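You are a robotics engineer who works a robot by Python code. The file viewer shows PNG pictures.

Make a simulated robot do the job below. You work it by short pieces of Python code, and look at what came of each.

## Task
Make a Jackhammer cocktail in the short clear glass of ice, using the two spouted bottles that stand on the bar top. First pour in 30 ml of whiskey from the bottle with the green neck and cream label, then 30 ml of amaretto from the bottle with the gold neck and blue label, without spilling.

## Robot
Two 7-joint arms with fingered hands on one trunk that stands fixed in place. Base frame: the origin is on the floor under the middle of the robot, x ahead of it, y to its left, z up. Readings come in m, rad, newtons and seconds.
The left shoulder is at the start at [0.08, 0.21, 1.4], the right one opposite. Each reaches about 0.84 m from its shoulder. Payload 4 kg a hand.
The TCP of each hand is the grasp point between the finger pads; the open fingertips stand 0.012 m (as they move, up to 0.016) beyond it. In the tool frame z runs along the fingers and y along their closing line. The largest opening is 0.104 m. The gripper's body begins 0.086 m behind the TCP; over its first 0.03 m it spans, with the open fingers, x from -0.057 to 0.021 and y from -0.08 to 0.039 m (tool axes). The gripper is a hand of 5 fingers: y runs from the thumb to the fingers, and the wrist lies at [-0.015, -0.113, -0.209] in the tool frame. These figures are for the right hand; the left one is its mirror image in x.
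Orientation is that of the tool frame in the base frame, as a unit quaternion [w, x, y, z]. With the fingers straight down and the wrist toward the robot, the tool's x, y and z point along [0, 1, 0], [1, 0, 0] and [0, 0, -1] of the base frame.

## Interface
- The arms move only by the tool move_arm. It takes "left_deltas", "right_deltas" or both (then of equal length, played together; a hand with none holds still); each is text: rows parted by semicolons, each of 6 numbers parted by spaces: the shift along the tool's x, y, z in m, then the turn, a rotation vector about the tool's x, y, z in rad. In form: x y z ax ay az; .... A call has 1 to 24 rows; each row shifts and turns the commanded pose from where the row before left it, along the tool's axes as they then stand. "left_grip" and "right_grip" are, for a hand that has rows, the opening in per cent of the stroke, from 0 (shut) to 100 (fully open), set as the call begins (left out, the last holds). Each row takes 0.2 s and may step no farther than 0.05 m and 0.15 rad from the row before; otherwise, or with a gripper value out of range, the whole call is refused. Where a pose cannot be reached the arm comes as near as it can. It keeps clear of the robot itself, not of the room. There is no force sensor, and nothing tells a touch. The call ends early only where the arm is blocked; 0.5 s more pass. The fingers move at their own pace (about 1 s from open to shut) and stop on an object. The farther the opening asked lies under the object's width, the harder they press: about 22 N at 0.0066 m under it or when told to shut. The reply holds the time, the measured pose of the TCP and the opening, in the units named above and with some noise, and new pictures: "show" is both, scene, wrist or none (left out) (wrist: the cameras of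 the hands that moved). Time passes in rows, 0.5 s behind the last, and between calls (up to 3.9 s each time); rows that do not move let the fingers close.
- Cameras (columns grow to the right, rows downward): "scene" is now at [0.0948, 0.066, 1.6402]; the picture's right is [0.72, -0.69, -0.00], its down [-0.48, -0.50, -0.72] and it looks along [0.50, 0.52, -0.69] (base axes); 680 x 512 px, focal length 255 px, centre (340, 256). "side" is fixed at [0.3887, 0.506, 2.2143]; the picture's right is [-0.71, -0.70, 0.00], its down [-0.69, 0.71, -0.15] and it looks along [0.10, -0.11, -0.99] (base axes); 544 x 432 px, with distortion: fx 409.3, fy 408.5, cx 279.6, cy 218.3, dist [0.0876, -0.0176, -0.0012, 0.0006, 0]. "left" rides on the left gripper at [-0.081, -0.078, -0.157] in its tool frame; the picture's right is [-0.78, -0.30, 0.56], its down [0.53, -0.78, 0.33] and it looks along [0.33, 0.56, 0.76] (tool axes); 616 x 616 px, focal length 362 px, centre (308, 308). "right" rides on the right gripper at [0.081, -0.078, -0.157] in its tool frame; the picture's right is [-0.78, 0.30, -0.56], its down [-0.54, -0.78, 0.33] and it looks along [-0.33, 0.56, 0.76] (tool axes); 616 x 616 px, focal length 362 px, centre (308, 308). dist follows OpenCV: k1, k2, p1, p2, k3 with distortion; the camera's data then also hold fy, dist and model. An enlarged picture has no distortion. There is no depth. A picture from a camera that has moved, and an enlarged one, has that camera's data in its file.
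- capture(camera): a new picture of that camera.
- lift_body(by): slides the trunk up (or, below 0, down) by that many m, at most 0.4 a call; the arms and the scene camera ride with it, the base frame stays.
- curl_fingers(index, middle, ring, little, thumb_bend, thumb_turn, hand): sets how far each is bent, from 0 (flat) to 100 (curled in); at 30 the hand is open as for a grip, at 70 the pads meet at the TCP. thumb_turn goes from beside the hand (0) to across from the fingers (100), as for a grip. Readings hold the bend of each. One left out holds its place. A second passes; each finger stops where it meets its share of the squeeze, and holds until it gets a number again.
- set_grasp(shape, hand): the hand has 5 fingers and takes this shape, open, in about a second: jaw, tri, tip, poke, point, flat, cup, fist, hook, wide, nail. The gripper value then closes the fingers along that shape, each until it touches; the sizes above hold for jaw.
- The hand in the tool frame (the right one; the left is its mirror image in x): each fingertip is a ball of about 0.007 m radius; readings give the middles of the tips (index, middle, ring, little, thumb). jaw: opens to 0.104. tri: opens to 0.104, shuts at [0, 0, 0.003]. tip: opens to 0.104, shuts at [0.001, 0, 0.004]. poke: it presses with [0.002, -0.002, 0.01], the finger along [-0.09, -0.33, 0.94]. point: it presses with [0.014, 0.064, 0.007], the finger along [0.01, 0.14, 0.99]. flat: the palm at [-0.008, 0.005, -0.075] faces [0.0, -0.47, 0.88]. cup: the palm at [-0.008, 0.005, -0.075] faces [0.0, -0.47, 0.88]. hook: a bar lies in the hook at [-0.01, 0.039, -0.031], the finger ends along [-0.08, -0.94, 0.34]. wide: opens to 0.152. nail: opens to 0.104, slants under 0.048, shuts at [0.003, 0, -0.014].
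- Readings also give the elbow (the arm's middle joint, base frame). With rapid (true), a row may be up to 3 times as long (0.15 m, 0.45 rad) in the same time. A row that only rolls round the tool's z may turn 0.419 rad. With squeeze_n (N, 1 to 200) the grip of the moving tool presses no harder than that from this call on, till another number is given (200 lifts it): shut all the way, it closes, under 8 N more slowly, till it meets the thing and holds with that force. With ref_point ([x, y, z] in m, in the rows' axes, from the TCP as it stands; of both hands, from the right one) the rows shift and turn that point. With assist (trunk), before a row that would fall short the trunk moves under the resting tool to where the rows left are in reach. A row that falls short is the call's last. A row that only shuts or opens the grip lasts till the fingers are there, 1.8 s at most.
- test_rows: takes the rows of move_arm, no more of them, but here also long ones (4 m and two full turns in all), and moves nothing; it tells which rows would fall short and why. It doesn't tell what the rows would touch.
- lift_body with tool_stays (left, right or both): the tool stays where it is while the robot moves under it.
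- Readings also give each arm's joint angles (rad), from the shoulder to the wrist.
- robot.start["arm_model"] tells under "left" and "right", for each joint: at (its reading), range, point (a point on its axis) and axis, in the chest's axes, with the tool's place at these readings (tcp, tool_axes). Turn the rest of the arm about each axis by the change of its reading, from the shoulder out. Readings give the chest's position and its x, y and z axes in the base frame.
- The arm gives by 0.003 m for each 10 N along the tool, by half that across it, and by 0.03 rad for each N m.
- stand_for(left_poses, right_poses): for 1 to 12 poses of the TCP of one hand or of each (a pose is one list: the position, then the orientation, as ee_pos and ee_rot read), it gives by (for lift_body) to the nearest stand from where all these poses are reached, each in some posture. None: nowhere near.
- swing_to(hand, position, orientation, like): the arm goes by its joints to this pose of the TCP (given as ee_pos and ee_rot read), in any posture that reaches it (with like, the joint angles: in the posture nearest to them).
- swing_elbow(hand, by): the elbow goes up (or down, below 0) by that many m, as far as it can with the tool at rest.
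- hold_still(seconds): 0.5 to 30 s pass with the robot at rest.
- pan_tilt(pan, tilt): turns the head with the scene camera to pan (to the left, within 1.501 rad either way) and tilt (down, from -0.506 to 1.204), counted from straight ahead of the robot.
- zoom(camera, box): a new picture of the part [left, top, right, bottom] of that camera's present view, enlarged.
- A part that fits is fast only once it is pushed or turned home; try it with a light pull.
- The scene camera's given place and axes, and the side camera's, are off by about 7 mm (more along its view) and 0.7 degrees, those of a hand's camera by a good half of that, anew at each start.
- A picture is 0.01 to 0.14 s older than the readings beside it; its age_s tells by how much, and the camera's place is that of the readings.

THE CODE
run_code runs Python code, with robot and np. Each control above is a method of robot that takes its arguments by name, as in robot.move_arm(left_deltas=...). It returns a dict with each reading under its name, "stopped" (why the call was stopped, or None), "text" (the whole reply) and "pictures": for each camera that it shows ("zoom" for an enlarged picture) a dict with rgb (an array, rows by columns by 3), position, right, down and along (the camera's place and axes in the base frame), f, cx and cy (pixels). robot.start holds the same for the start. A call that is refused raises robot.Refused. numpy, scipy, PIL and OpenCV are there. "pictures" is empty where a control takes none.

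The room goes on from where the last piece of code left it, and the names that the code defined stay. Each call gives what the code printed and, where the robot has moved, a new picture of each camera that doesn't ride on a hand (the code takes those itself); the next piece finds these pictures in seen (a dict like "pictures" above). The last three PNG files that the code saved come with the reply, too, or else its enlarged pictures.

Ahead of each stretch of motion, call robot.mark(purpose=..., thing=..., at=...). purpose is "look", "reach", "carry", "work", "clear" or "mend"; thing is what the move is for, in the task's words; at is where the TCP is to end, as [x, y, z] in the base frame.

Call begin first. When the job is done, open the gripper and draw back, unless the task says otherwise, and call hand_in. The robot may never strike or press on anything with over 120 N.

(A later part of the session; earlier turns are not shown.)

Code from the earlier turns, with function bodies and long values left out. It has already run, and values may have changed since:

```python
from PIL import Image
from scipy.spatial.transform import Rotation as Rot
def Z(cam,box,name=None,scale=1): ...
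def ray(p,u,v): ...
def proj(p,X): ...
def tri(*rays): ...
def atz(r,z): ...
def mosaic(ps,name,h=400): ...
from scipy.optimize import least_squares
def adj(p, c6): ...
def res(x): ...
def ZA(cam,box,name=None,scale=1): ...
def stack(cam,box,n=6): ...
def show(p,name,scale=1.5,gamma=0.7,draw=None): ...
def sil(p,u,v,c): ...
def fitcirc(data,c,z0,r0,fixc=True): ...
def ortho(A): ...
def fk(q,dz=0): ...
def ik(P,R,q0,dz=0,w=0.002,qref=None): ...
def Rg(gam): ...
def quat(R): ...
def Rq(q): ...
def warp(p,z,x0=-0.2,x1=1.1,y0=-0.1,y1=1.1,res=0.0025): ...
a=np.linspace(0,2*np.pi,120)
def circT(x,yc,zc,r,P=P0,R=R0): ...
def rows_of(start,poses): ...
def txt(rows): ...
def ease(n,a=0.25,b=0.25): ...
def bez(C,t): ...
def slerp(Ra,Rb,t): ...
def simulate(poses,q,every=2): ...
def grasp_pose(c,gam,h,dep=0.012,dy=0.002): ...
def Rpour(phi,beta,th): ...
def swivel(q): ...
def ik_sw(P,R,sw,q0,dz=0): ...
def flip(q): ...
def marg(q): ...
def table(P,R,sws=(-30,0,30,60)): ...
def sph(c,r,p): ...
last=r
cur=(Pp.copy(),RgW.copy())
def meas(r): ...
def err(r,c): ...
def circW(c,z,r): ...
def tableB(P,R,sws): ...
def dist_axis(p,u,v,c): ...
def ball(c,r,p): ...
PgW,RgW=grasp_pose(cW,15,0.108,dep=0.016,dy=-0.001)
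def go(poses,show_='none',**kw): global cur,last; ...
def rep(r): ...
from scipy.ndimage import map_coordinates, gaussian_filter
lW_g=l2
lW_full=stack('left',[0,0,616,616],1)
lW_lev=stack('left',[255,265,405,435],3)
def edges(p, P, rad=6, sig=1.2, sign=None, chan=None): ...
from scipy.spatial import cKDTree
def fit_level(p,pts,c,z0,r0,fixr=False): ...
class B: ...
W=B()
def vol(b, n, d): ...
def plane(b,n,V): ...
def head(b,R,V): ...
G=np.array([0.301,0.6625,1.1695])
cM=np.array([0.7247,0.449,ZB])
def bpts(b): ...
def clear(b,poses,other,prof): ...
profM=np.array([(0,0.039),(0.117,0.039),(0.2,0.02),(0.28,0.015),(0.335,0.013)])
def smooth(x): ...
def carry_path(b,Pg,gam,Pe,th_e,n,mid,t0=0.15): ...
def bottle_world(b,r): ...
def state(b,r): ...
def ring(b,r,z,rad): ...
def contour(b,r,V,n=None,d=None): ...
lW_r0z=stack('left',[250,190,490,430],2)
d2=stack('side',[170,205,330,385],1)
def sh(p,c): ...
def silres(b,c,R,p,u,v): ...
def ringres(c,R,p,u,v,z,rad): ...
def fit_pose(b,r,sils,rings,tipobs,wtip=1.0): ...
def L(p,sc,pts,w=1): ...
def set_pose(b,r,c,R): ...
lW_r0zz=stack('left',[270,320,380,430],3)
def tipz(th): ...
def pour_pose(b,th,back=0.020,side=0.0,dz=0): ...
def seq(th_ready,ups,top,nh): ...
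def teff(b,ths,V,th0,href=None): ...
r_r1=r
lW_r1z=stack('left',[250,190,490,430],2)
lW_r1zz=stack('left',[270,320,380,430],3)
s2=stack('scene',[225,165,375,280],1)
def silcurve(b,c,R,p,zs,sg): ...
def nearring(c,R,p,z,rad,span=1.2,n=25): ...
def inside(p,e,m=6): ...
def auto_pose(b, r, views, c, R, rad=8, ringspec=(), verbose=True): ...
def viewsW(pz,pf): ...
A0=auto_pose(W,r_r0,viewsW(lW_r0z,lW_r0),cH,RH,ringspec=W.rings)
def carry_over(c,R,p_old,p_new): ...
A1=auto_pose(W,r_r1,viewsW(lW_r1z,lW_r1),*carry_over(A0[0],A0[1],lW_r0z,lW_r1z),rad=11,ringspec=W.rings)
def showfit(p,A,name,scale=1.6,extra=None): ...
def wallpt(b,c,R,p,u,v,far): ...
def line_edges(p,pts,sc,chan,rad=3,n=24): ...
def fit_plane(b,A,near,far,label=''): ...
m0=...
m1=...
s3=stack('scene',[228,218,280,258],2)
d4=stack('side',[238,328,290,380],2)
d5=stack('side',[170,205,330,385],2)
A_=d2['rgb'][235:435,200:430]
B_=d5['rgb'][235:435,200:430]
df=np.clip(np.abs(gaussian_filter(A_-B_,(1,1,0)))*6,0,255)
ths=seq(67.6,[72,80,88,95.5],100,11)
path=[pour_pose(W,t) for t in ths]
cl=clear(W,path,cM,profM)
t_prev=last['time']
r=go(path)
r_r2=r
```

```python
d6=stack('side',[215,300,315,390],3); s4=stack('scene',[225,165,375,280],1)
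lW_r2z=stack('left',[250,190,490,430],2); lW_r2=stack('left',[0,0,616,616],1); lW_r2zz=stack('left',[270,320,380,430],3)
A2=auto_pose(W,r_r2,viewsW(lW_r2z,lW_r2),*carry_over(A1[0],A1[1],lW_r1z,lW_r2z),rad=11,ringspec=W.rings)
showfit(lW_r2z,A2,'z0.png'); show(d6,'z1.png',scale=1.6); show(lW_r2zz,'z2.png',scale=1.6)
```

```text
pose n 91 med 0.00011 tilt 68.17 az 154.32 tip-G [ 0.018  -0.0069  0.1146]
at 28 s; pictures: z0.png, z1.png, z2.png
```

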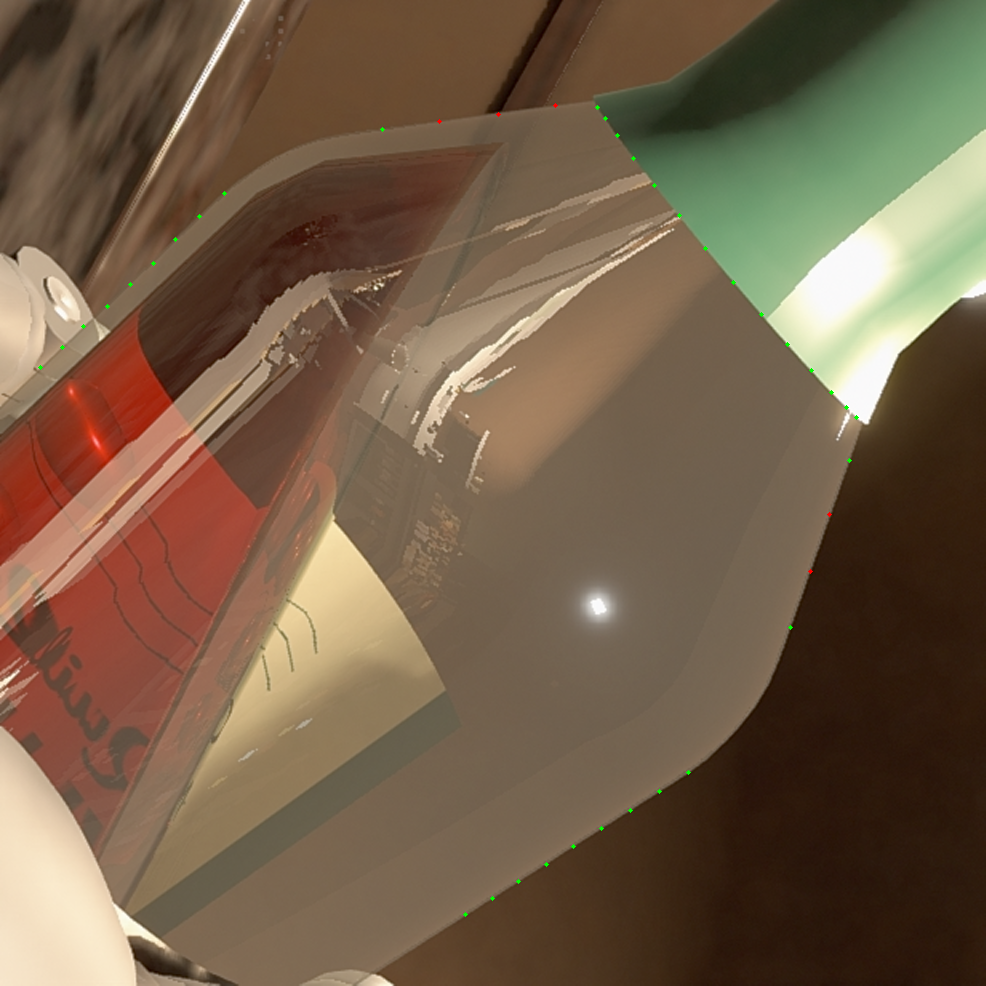

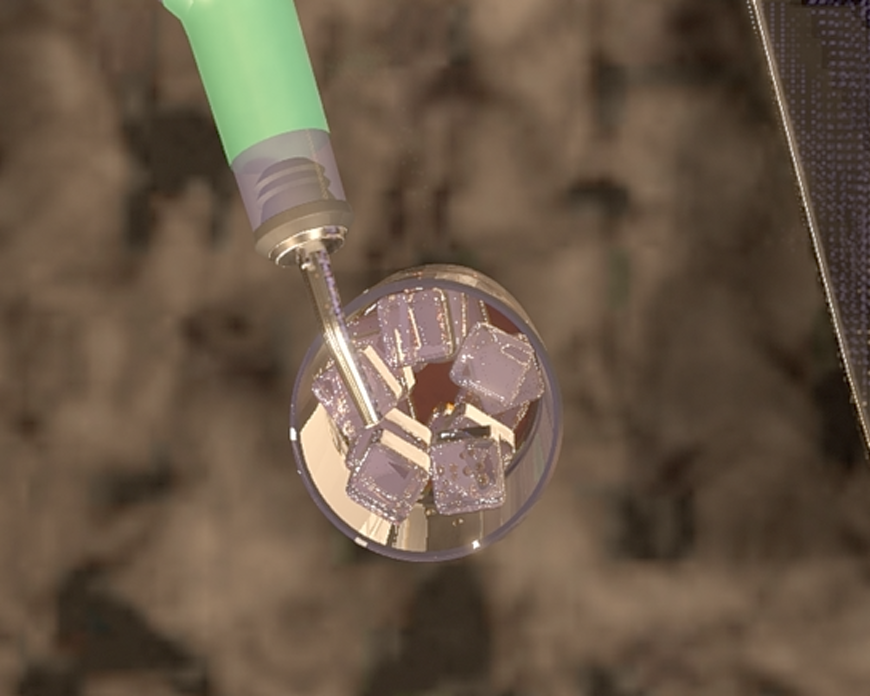

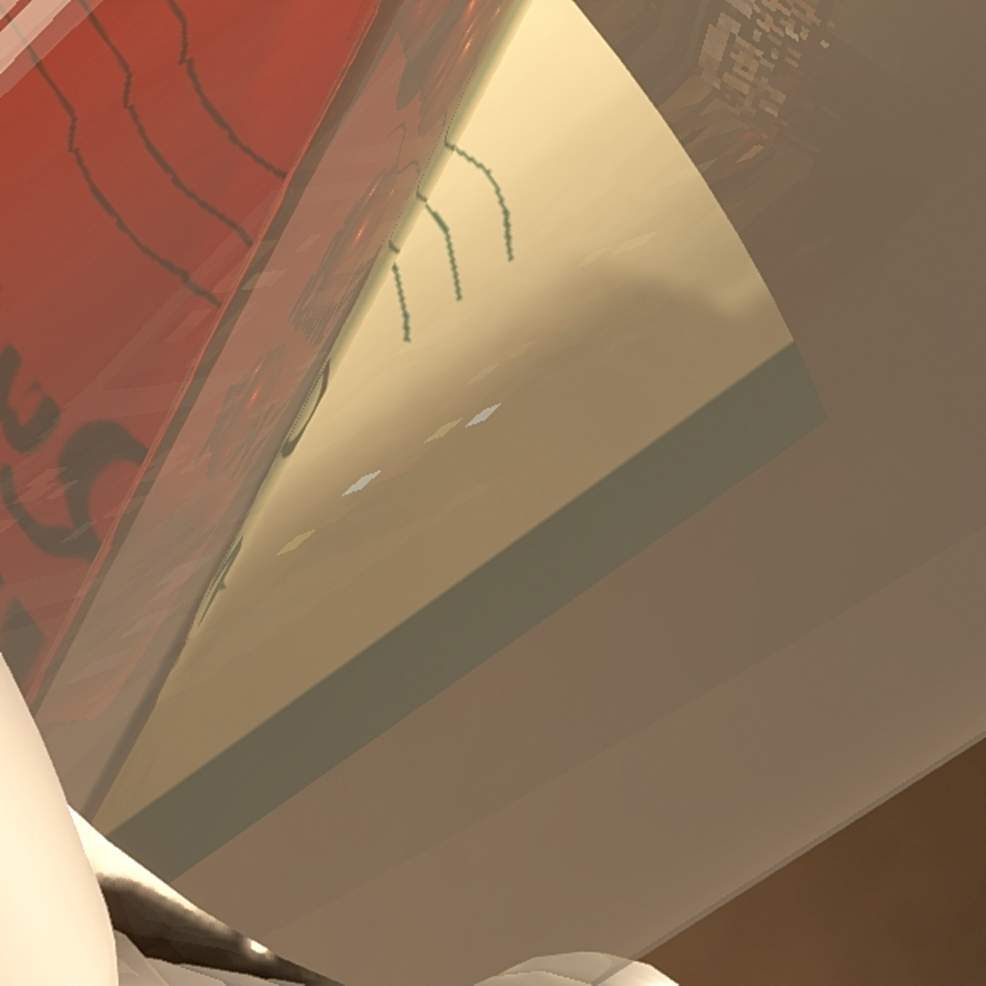

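```python
m2=fit_plane(W,A2,L(lW_r2zz,1.6,[(380,3),(288,177),(222,307),(148,455),(97,565),(35,705)]),L(lW_r2zz,1.6,[(530,3),(445,143),(328,363),(285,450),(190,635),(158,705),(92,820)]),'after 2')
print({k:round(m0[k]-m2[k],1) for k in('free','near','far','mean')},{k:round(m1[k]-m2[k],1) for k in('free','near','far','mean')})
# the surface's far end on the shoulder, as a second reading
for A,p,uv in((A0,lW_r0z,(533,141)),(A1,lW_r1z,(533,136)),(A2,lW_r2z,(505,143))):
    Q=wallpt(W,A[0],A[1],p,uv[0]/1.6,uv[1]/1.6,False); Qf=wallpt(W,A[0],A[1],p,uv[0]/1.6,uv[1]/1.6,True); n0=A[1].T@[0,0,1.]; print(vol(W,n0,n0@(Q+Qf)/2))
```

```text
after 2 {'free': 468.16, 'ang': 0.66, 'tilt': 67.51, 'rms': 0.23, 'near': 466.29, 'far': 469.98, 'mean': 468.14}
{'free': np.float64(25.9), 'near': np.float64(32.8), 'far': np.float64(20.4), 'mean': np.float64(26.6)} {'free': np.float64(17.6), 'near': np.float64(17.2), 'far': np.float64(18.1), 'mean': np.float64(17.7)}
494.62447590510584
485.1461325271992
469.3758895168861
at 28 s; pictures: none, as the robot has not moved
```

```python
ths=seq(67.6,[72,80,88],95.5,1); print(ths,teff(W,ths,W.V0-28,67.6))
path=[pour_pose(W,t) for t in ths]
r=go(path); rep(r); r_r3=r
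```

```text
[72, 80, 88, 95.5, 95.5, 88, 80, 72, 67.6] {'sqrt': np.float64(0.59), 'const': np.float64(0.79), 'lin': np.float64(0.49), 'h': np.float64(0.0429)}
t 29.8 stopped None pos [0.516, 0.5802, 1.2245] err [0.0004 0.0007 0.0009] [-0.0014  0.0114 -0.0015] w 0.0576 
 q [ 1.283  1.215 -1.972  1.496 -0.422 -1.449 -1.642] sw 92 el [0.1396, 0.4888, 1.298] chest [0.0059, 0.0025, 1.3945] bend [47.0, 47.0, 46.0, 46.0, 49.0, 100.0]
at 30 s; pictures: scene, side
```

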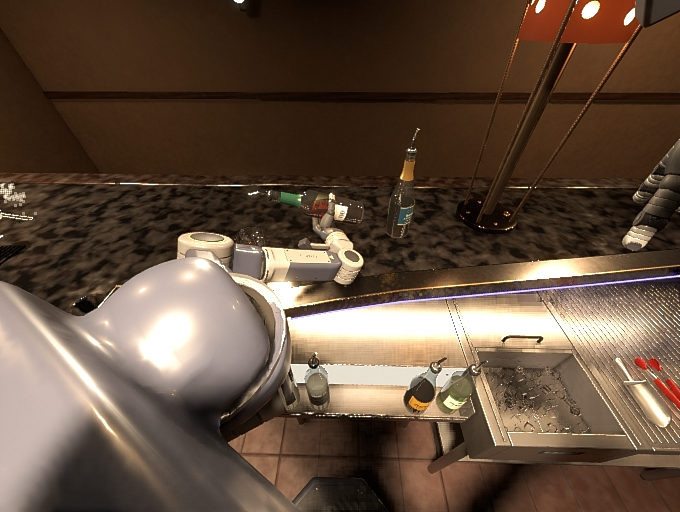

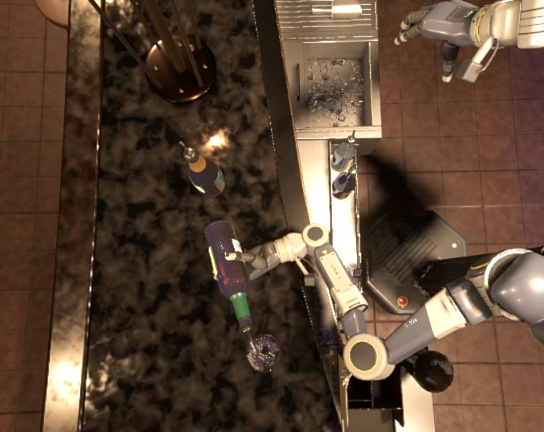

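```python
d7=stack('side',[215,300,315,390],3); s5=stack('scene',[225,165,375,280],1)
lW_r3z=stack('left',[250,190,490,430],2); lW_r3=stack('left',[0,0,616,616],1); lW_r3zz=stack('left',[270,320,380,430],3)
A3=auto_pose(W,r_r3,viewsW(lW_r3z,lW_r3),*carry_over(A2[0],A2[1],lW_r2z,lW_r3z),rad=11,ringspec=W.rings)
show(s5,'z0.png',scale=1.7); show(d7,'z1.png',scale=1.6); show(lW_r3zz,'z2.png',scale=1.6)
```

```text
pose n 91 med 9e-05 tilt 66.4 az 153.13 tip-G [ 0.0231 -0.0052  0.1207]
at 31 s; pictures: z0.png, z1.png, z2.png
```

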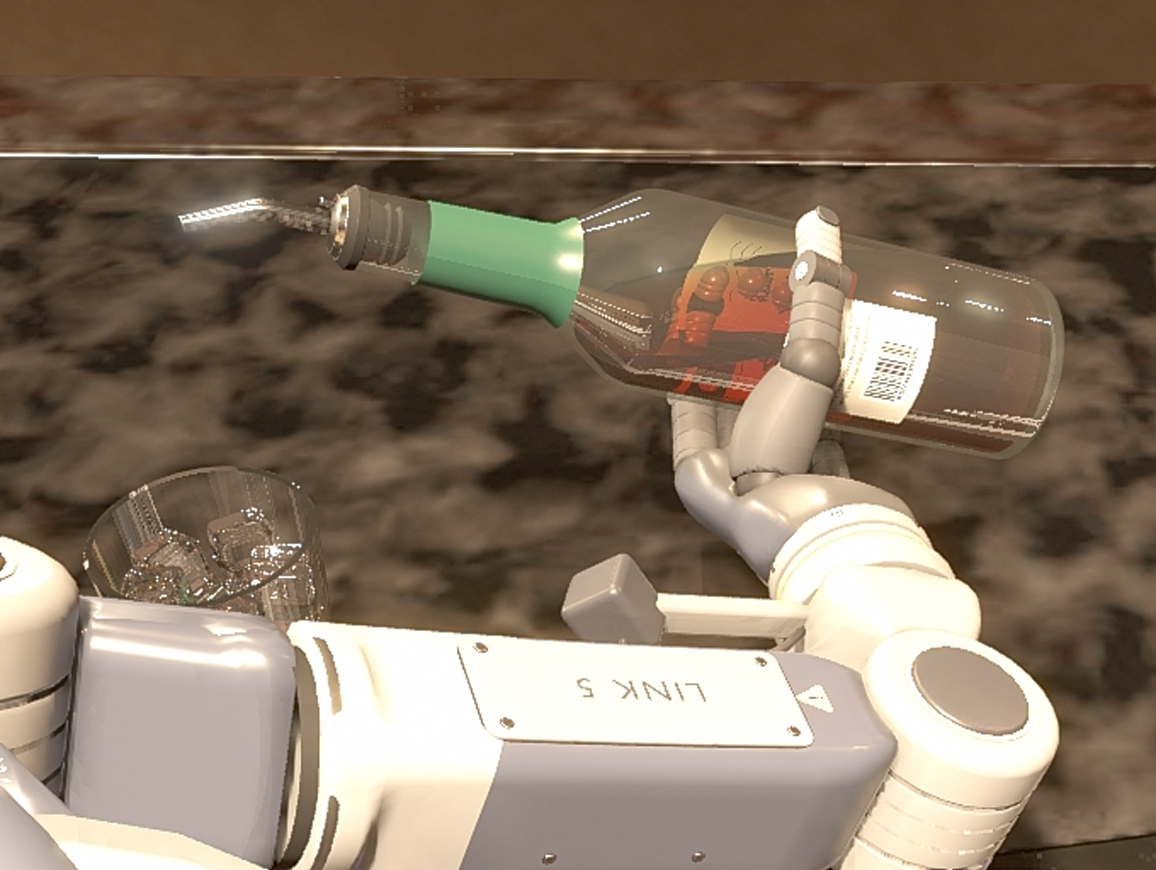

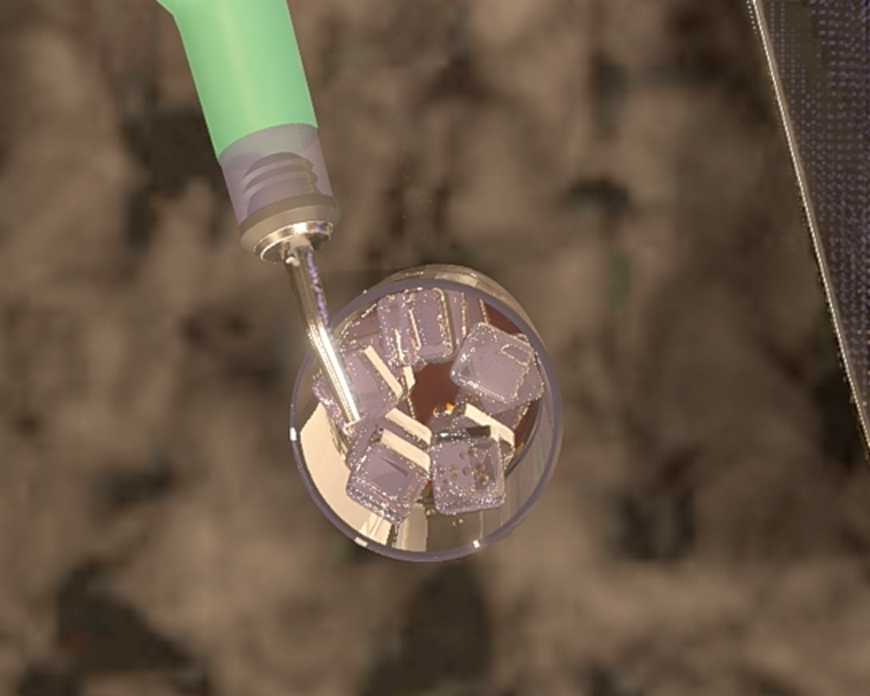

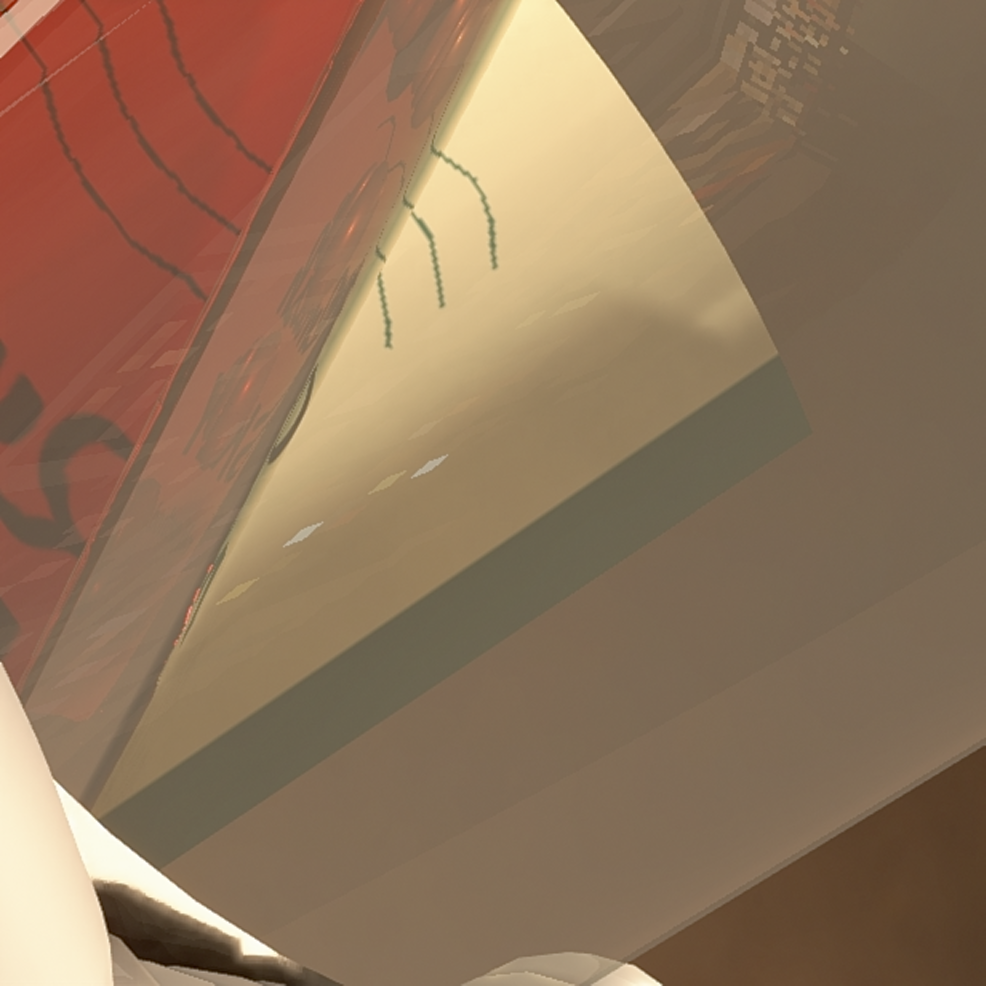

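```python
m3=fit_plane(W,A3,L(lW_r3zz,1.6,[(362,3),(272,170),(240,233),(206,300),(135,447),(88,553),(20,697)]),L(lW_r3zz,1.6,[(516,3),(433,147),(316,368),(270,460),(175,648),(152,700),(85,803)]),'after 3')
print({k:round(m0[k]-m3[k],1) for k in('free','near','far','mean')},{k:round(m2[k]-m3[k],1) for k in('free','near','far','mean')})
show(lW_r3z,'z0.png',scale=1.6)
df=np.clip(np.abs(gaussian_filter(d7['rgb']-d6['rgb'],(0.7,0.7,0)))*8,0,255)
Image.fromarray(np.hstack([d6['rgb'][150:370,160:380],d7['rgb'][150:370,160:380],df[150:370,160:380]]).astype(np.uint8)).resize((1320,440),Image.LANCZOS).save('z1.png')
```

```text
after 3 {'free': 464.62, 'ang': 0.52, 'tilt': 65.89, 'rms': 0.22, 'near': 462.56, 'far': 466.69, 'mean': 464.62}
{'free': np.float64(29.4), 'near': np.float64(36.6), 'far': np.float64(23.7), 'mean': np.float64(30.1)} {'free': np.float64(3.5), 'near': np.float64(3.7), 'far': np.float64(3.3), 'mean': np.float64(3.5)}
at 31 s; pictures: z0.png, z1.png
```

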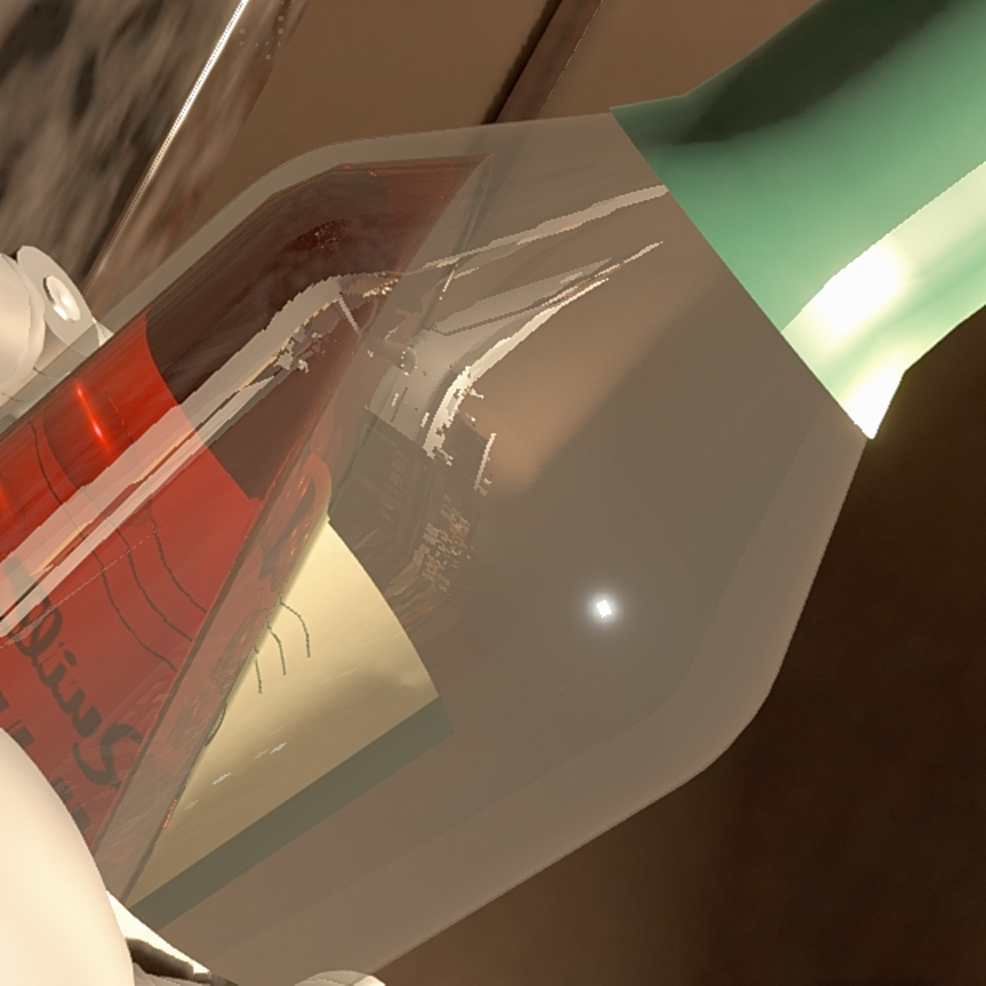

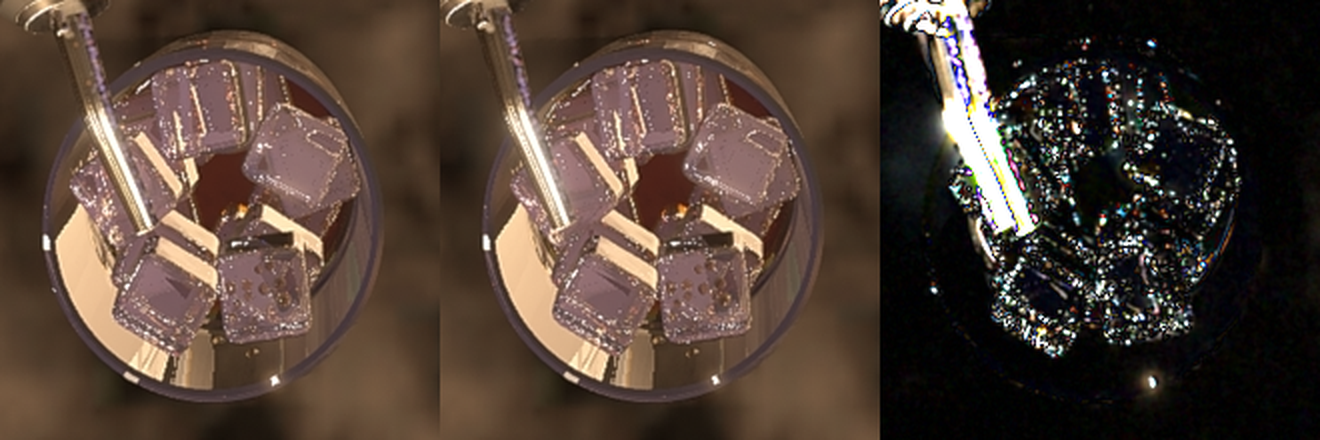

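```python
set_pose(W,r_r3,A3[0],A3[1]); print(Rot.from_matrix(W.Rt@W.Rt0.T).as_rotvec(),W.Pt)
def place_pose(b,c,up,yaw=0):
    Rb=Rot.from_euler('z',yaw,degrees=True).as_matrix(); R=Rb@b.Rt.T
    return c+[0,0,up]-R@b.Pt,R
Pd,Rd=place_pose(W,W.c,0.014); print(Pd,PgW)
Pa,Ra=cur
n=16; path=[]
for t in ease(n,0.2,0.25):
    u=np.clip(t/0.88,0,1); u=1-(1-u)**2/(2*0.2)/0.9 if (1-u)<0.2 else 1-((1-u)-0.1)/0.9
    path.append((bez([Pa,Pa+[0.03,0,0.03],Pd+[0,0,0.06],Pd],t),slerp(Ra,Rd,u)))
cl=clear(W,path,cM,profM); print(np.c_[[p for p,_ in path],cl])
rw=rows_of(cur,path); print(np.linalg.norm(rw[:,3:],axis=1).max(),robot.test_rows(left_deltas=txt(rw))['text'])
assert cl[:,0].min()>0.011 and cl[:,1].min()>0.04
robot.mark(purpose='carry',thing='whiskey bottle back to its place on the bar top',at=[float(v) for v in Pd-[0,0,0.014]])
r=go(path); rep(r); r_r4=r
lW_r4z=stack('left',[250,190,490,430],2); lW_r4=stack('left',[0,0,616,616],1)
A4=auto_pose(W,r_r4,viewsW(lW_r4z,lW_r4),*carry_over(A3[0],A3[1],lW_r3z,lW_r4z),rad=14,ringspec=W.rings)
print('base',A4[0]-W.c)
showfit(lW_r4,A4,'z0.png'); s6=stack('scene',[300,120,420,260],1); show(s6,'z1.png',draw=[(A4[0]+np.stack([0.0374*np.cos(a),0.0374*np.sin(a),0*a+0.002],1)@A4[1].T,(0,255,0)),(np.array([A4[0]+A4[1]@W.tip]),(255,0,0))])
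```

```text
[ 0.002  -0.0607 -0.0335] [ 0.113  -0.0058 -0.0143]
[0.6505 0.5888 1.2011] [0.6467 0.5879 1.184 ]
[[0.5168 0.5795 1.2247 0.0453 0.0957 0.1002]
 [0.5207 0.5795 1.2279 0.0482 0.0934 0.1128]
 [0.5285 0.5798 1.2328 0.0532 0.0902 0.128 ]
 [0.5402 0.5804 1.2381 0.0558 0.0865 0.1322]
 [0.5536 0.5812 1.2423 0.0537 0.0833 0.1403]
 [0.5679 0.5822 1.245  0.0519 0.081  0.1514]
 [0.5826 0.5832 1.2462 0.0502 0.0802 0.1647]
 [0.5972 0.5844 1.2459 0.0487 0.0808 0.1781]
 [0.6111 0.5855 1.2437 0.0471 0.0819 0.1898]
 [0.6238 0.5865 1.2396 0.0453 0.0783 0.1911]
 [0.6346 0.5874 1.2334 0.0426 0.0775 0.1929]
 [0.643  0.5881 1.225  0.0366 0.076  0.1965]
 [0.648  0.5886 1.2158 0.0277 0.0738 0.2002]
 [0.65   0.5888 1.208  0.0199 0.0725 0.2009]
 [0.6504 0.5888 1.2029 0.0148 0.0722 0.2004]
 [0.6505 0.5888 1.2011 0.013  0.0722 0.2001]]
0.11999611160393638 every row is in reach
left fingertips at the last pose, as now bent (base frame): [[0.645, 0.626, 1.208], [0.644, 0.626, 1.191], [0.638, 0.627, 1.176], [0.624, 0.626, 1.162], [0.663, 0.554, 1.199]]
t 34.4 stopped None pos [0.6511, 0.5888, 1.2012] err [0.0006 0.     0.0001] [ 0.0006 -0.0036 -0.0049] w 0.0575 
 q [ 0.983  1.459 -2.206  1.115 -0.134 -1.114 -2.517] sw 119 el [0.2316, 0.4662, 1.3732] chest [0.006, 0.0033, 1.3944] bend [47.0, 47.0, 47.0, 47.0, 49.0, 99.0]
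pose n 89 med 0.00015 tilt 2.12 az -162.13 tip-G [ 0.3157 -0.0749  0.2459]
base [0.0062 0.0036 0.0137]
at 34 s; pictures: scene, side, z0.png, z1.png
```

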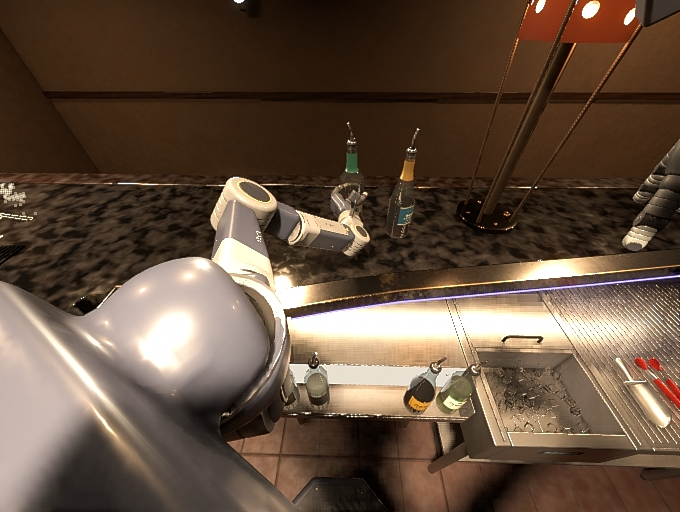

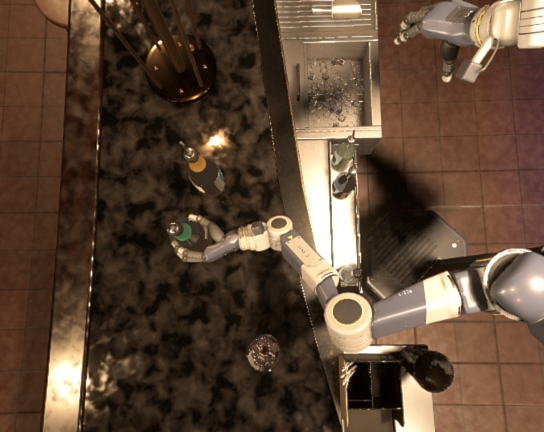

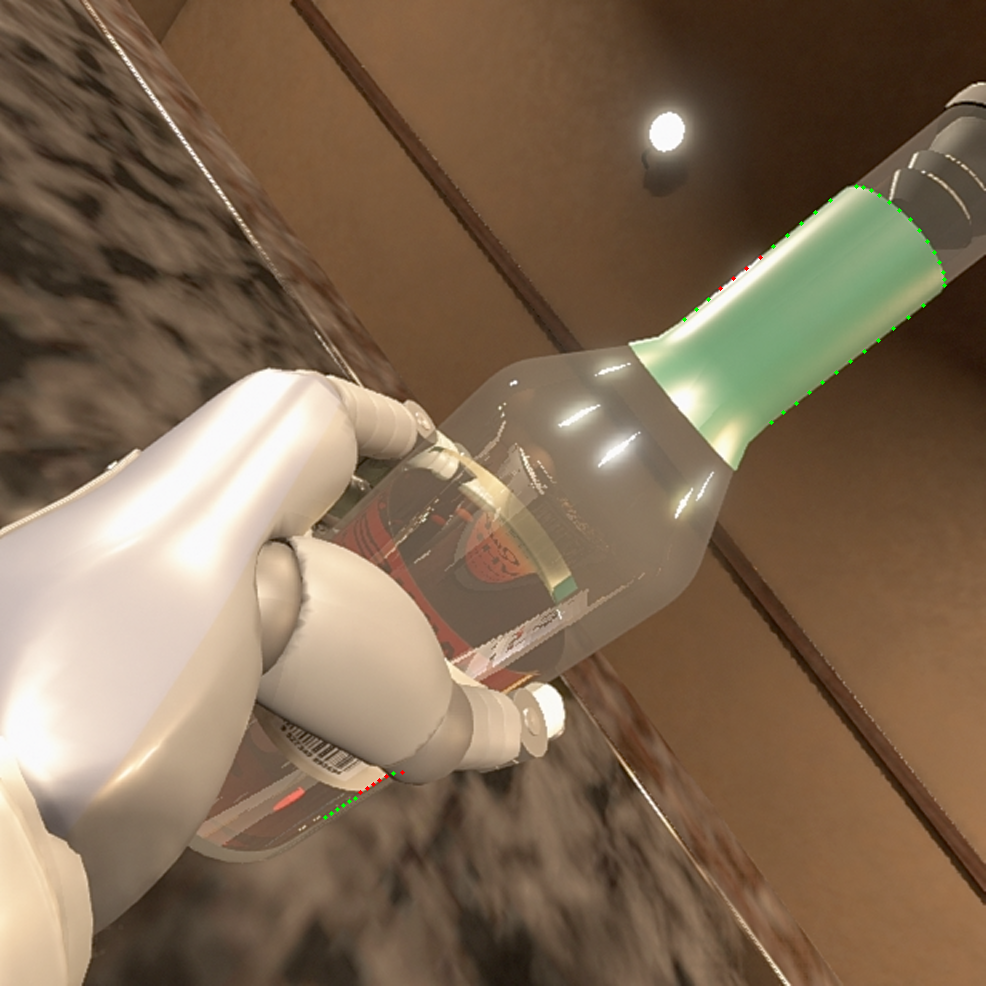

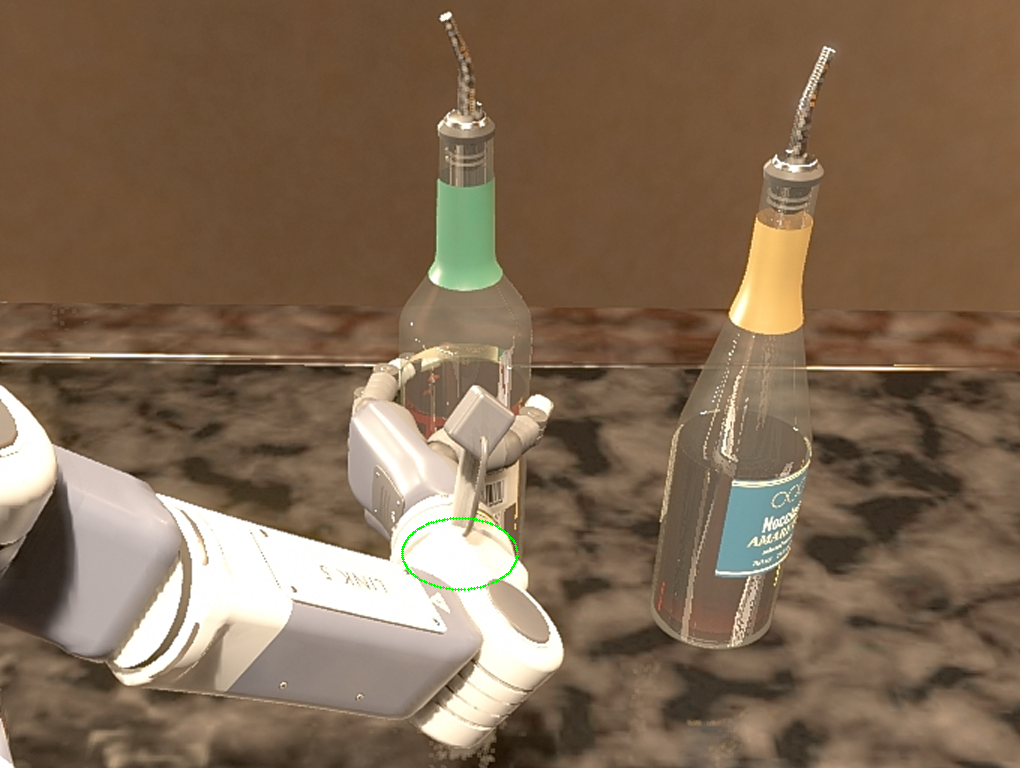

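```python
def pose_from_pic(p):
    return p
set_pose(W,r_r4,A4[0],A4[1])
Pd,Rd=place_pose(W,W.c+[0.002,0.001,0],-0.0008); print(Pd)
Pa,Ra=cur
path=[(Pa+(Pd-Pa)*t,slerp(Ra,Rd,u)) for t,u in [(0.35,0.5),(0.68,0.9),(0.9,1),(1,1)]]
r=go(path); rep(r); r_r5=r
lW_r5z=stack('left',[250,190,490,430],1); lW_r5=stack('left',[0,0,616,616],1)
A5=auto_pose(W,r_r5,viewsW(lW_r5z,lW_r5),*carry_over(A4[0],A4[1],lW_r4z,lW_r5z),rad=12,ringspec=W.rings)
print('base',A5[0]-W.c)
if A5[0][2]-W.c[2]<0.0025 and A5[1][2,2]>np.cos(np.radians(2.5)):
    robot.mark(purpose='clear',thing='whiskey bottle',at=[float(v) for v in Pd-0.13*RgW[:,2]])
    r=go([cur],left_grip=100); rep(r)
    lW_lev2=stack('left',[235,265,415,445],3); show(lW_lev2,'z0.png',scale=1.6)
    d8=stack('side',[160,200,260,280],1); show(d8,'z1.png',scale=1.6)
    lW_r6z=stack('left',[250,190,490,430],1); lW_r6=stack('left',[0,0,616,616],1); r_r6=r
```

```text
[0.6508 0.5876 1.1861]
t 35.6 stopped None pos [0.6513, 0.5871, 1.1869] err [ 0.0005 -0.0005  0.0008] [-0.0005  0.0018 -0.0008] w 0.0568 
 q [ 0.974  1.445 -2.211  1.101 -0.115 -1.098 -2.539] sw 119 el [0.2338, 0.4645, 1.3671] chest [0.0059, 0.0032, 1.3944] bend [48.0, 48.0, 47.0, 47.0, 51.0, 100.0]
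pose n 83 med 0.00013 tilt 0.67 az -110.0 tip-G [ 0.3216 -0.0752  0.2333]
base [0.002  0.0032 0.0006]
t 41.4 stopped None pos [0.6513, 0.5867, 1.1868] err [ 0.0005 -0.0009  0.0007] [ 0.0006  0.0033 -0.0024] w 0.0994 
 q [ 0.97   1.442 -2.211  1.091 -0.113 -1.091 -2.541] sw 119 el [0.2341, 0.465, 1.3677] chest [0.0037, 0.0009, 1.3945] bend [30.0, 30.0, 30.0, 33.0, 33.0, 97.0]
at 41 s; pictures: scene, side, z0.png, z1.png
```

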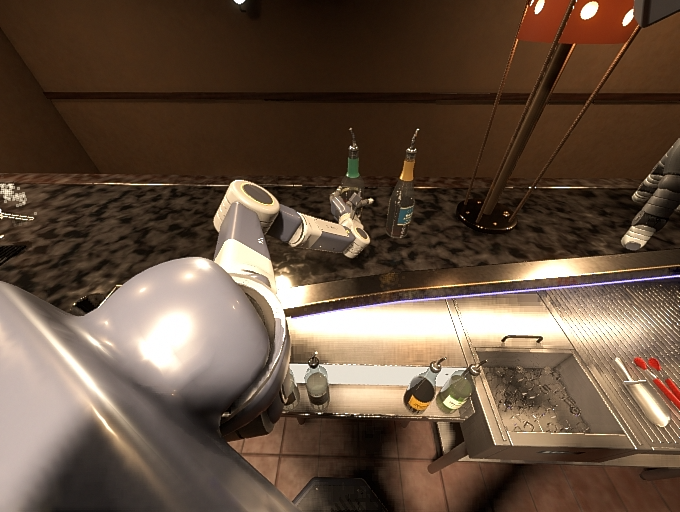

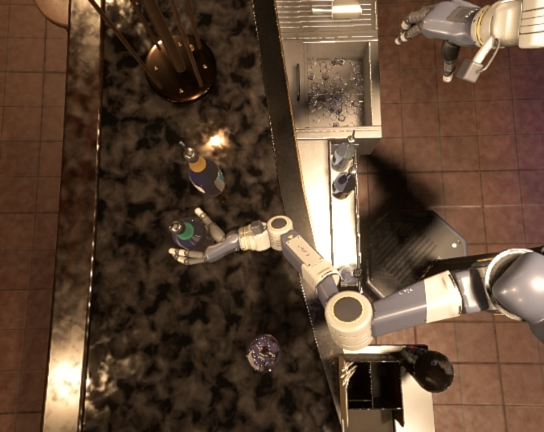

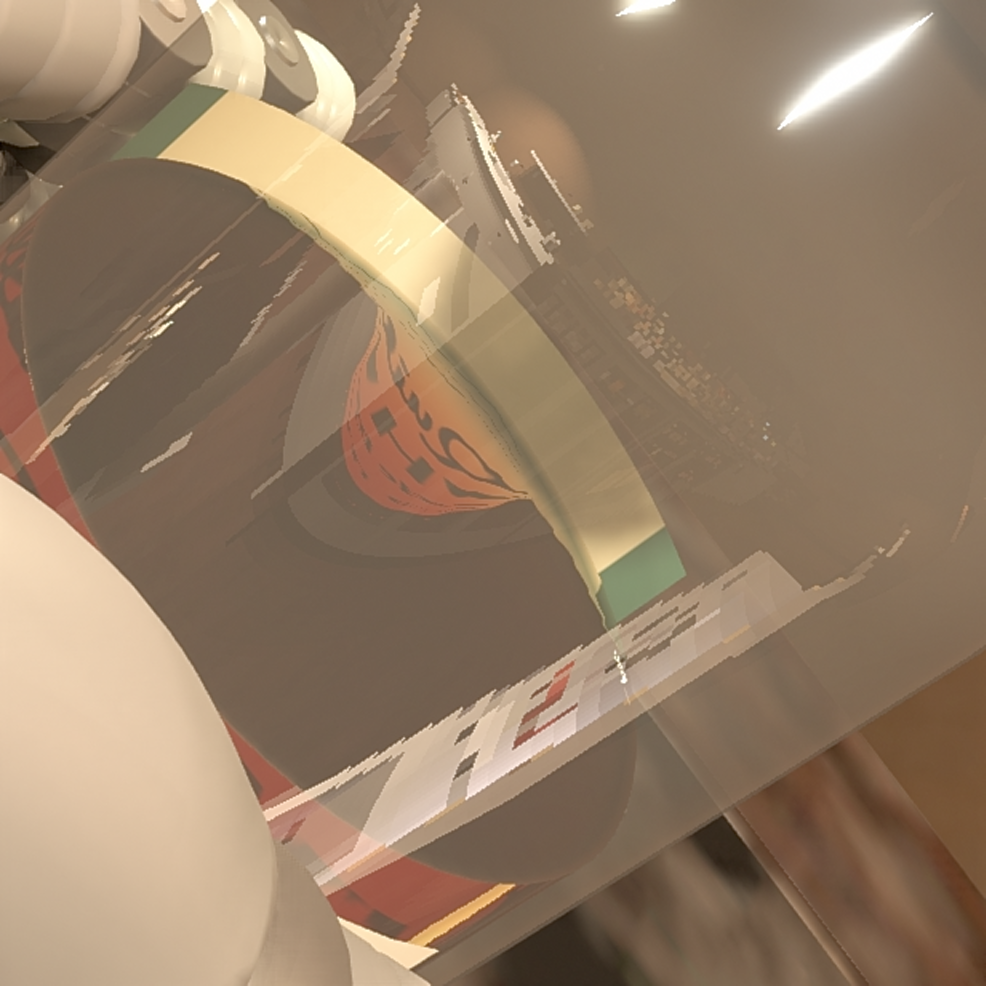

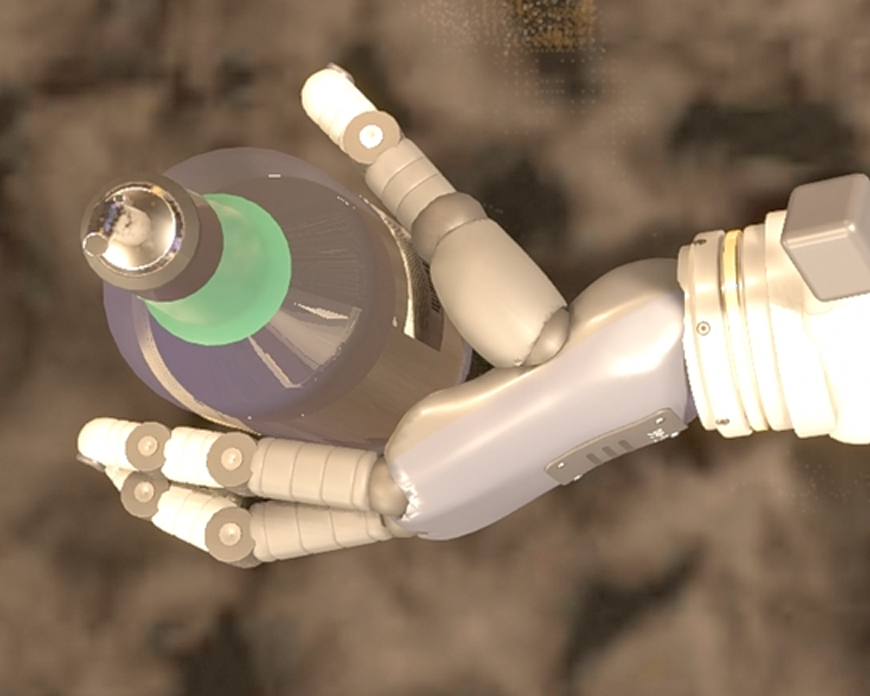

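```python
A6=auto_pose(W,r_r6,viewsW(lW_r6z,lW_r6),*carry_over(A5[0],A5[1],lW_r5z,lW_r6z),rad=12,ringspec=W.rings); print(A6[0]-W.c)
def fit_ring(p,pts,A,z0,r0,fixr=False):
    c,R=A[:2]; aa=np.linspace(0,2*np.pi,3000); pts=np.array(pts)/1.6-0.19
    def f(x):
        r_=r0 if fixr else x[1]
        uv=proj(p,c+np.stack([r_*np.cos(aa),r_*np.sin(aa),np.full_like(aa,x[0])],1)@R.T)
        _,i=cKDTree(uv).query(pts); t=uv[(i+2)%3000]-uv[i-2]; t/=np.linalg.norm(t,axis=1)[:,None]
        d=pts-uv[i]; return d[:,0]*t[:,1]-d[:,1]*t[:,0]
    so=least_squares(f,[z0,r0],x_scale=0.001,diff_step=1e-4); return so.x*1000,np.round(so.fun,1)
cg,Rg0=W.c.copy(),np.eye(3)
Ag=auto_pose(W,None,[(lW_g,[(1,0.14,0.163),(-1,0.135,0.163),(1,0.178,0.192),(-1,0.178,0.192)],[0],1),(lW_full,[(1,0.208,0.245),(-1,0.208,0.245),(W.sb,0.02,0.06)],[1],0.6)],cg,Rg0,ringspec=W.rings); print(Ag[0]-W.c)
print('before level',fit_ring(lW_lev,[(245,97),(290,101),(340,133),(183,150),(180,230),(222,395),(305,565),(400,695),(470,775),(600,872),(665,884),(715,840),(730,760),(700,655)],Ag,0.131,0.0354))
print('before label',fit_ring(lW_lev,[(265,73),(297,88),(400,160),(500,265),(580,380),(697,588),(717,636)],Ag,0.133,0.0377,True))
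print('after level',fit_ring(lW_lev2,[(112,160),(158,159),(245,182),(35,222),(22,310),(40,410),(92,538),(226,720),(300,790),(405,856),(510,884),(590,862),(628,800),(636,740),(610,628)],A6,0.124,0.0354))
print('after label',fit_ring(lW_lev2,[(192,83),(227,89),(340,140),(450,228),(550,338),(620,440),(666,527),(686,574)],A6,0.133,0.0377,True))
```

```text
pose n 84 med 0.00015 tilt 1.67 az -119.75 tip-G [ 0.3185 -0.0794  0.2328]
[0.0023 0.0037 0.0002]
pose n 84 med 0.0001 tilt 0.32 az -152.25 tip-G [ 0.3196 -0.0756  0.2318]
[ 0.0003  0.0001 -0.0009]
before level (array([132.406 ,  35.2452]), array([-0.7, -4. , -0.3,  2.7,  3.8,  1.3, -1.3, -0.1, -1.5, -2.7, -1.7,  2.4, -1.1,  4.1]))
before label (array([132.8249,  37.7   ]), array([-1.9, -0.4, -0.1,  0.2,  2.8,  0.1, -0.8]))
after level (array([123.9474,  35.7271]), array([  5. ,   6.7,   6.5,   2.5,   3.4,   4. ,   3. ,   2.4,   0.2,  -2.1,  -6.4, -10.2,  -6.6,  -3.6,   5.1]))
after label (array([131.1115,  37.7   ]), array([ 0.4,  0.6,  1.1,  1.9,  1.1, -0.1, -1.8, -3.1]))
at 41 s; pictures: none, as the robot has not moved
```

```python
def fit_free(b,p,pts,A,z0,r0,sc=1.6,fixr=False,fixn=False):
    c,R=A[:2]; aa=np.linspace(0,2*np.pi,3000); pts=np.array(pts)/sc-0.19
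    n0=R.T@[0,0,1.]
    def f(x):
        r_=r0 if fixr else x[1]*0.001
        sx,sy=(-n0[0]/n0[2],-n0[1]/n0[2]) if fixn else (x[2]*0.01,x[3]*0.01)
        X,Y=r_*np.cos(aa),r_*np.sin(aa)
        uv=proj(p,c+np.stack([X,Y,x[0]*0.001+sx*X+sy*Y],1)@R.T)
        _,i=cKDTree(uv).query(pts); t=uv[(i+2)%3000]-uv[i-2]; t/=np.linalg.norm(t,axis=1)[:,None]
        d=pts-uv[i]; return d[:,0]*t[:,1]-d[:,1]*t[:,0]
    x=np.array([z0*1000,r0*1000,0,0.])
    for it in range(8):
        f0=f(x); J=np.stack([(f(x+np.eye(4)[k]*0.05)-f0)/0.05 for k in range(4)],1); x=x-np.linalg.lstsq(J,f0,rcond=1e-6)[0]
    return x,np.round(f(x),1)
pb=[(245,97),(290,101),(340,133),(183,150),(180,230),(222,395),(305,565),(400,695),(470,775),(600,872),(665,884),(715,840),(730,760),(700,655)]
pa=[(112,160),(158,159),(245,182),(35,222),(22,310),(40,410),(92,538),(226,720),(300,790),(405,856),(510,884),(590,862),(628,800),(636,740),(610,628)]
print(fit_free(W,lW_lev,pb,Ag,0.131,0.0354)); print(fit_free(W,lW_lev2,pa,A6,0.124,0.0354)); print(fit_free(W,lW_lev2,pa,A6,0.124,0.0354,fixn=True))
showfit(lW_r6,A6,'z0.png'); showfit(lW_r6z,A6,'z1.png')
```

```text
(array([132.411 ,  35.2443,  -0.8674,   0.7856]), array([ 1.1, -1.7,  1.9,  0.9,  1.5, -0.2, -1.6,  0.7, -0.1, -0.7, -0.6,  0.4, -3.6,  2.1]))
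(array([123.506 ,  36.2856,  -1.966 ,  -3.3418]), array([ 5.9,  4.5,  0.7,  6.9,  5.3,  3.3,  0. , -1.5, -3. , -3.1, -3.8, -5.6, -4.4, -4.1,  0.6]))
(array([123.6143,  36.14  ,   0.    ,   0.    ]), array([ 5.6,  5.1,  2.1,  5.8,  4.9,  3.6,  0.8, -0.5, -2.2, -2.9, -4.5, -6.8, -4.9, -3.9,  1.8]))
at 41 s; pictures: z0.png, z1.png
```

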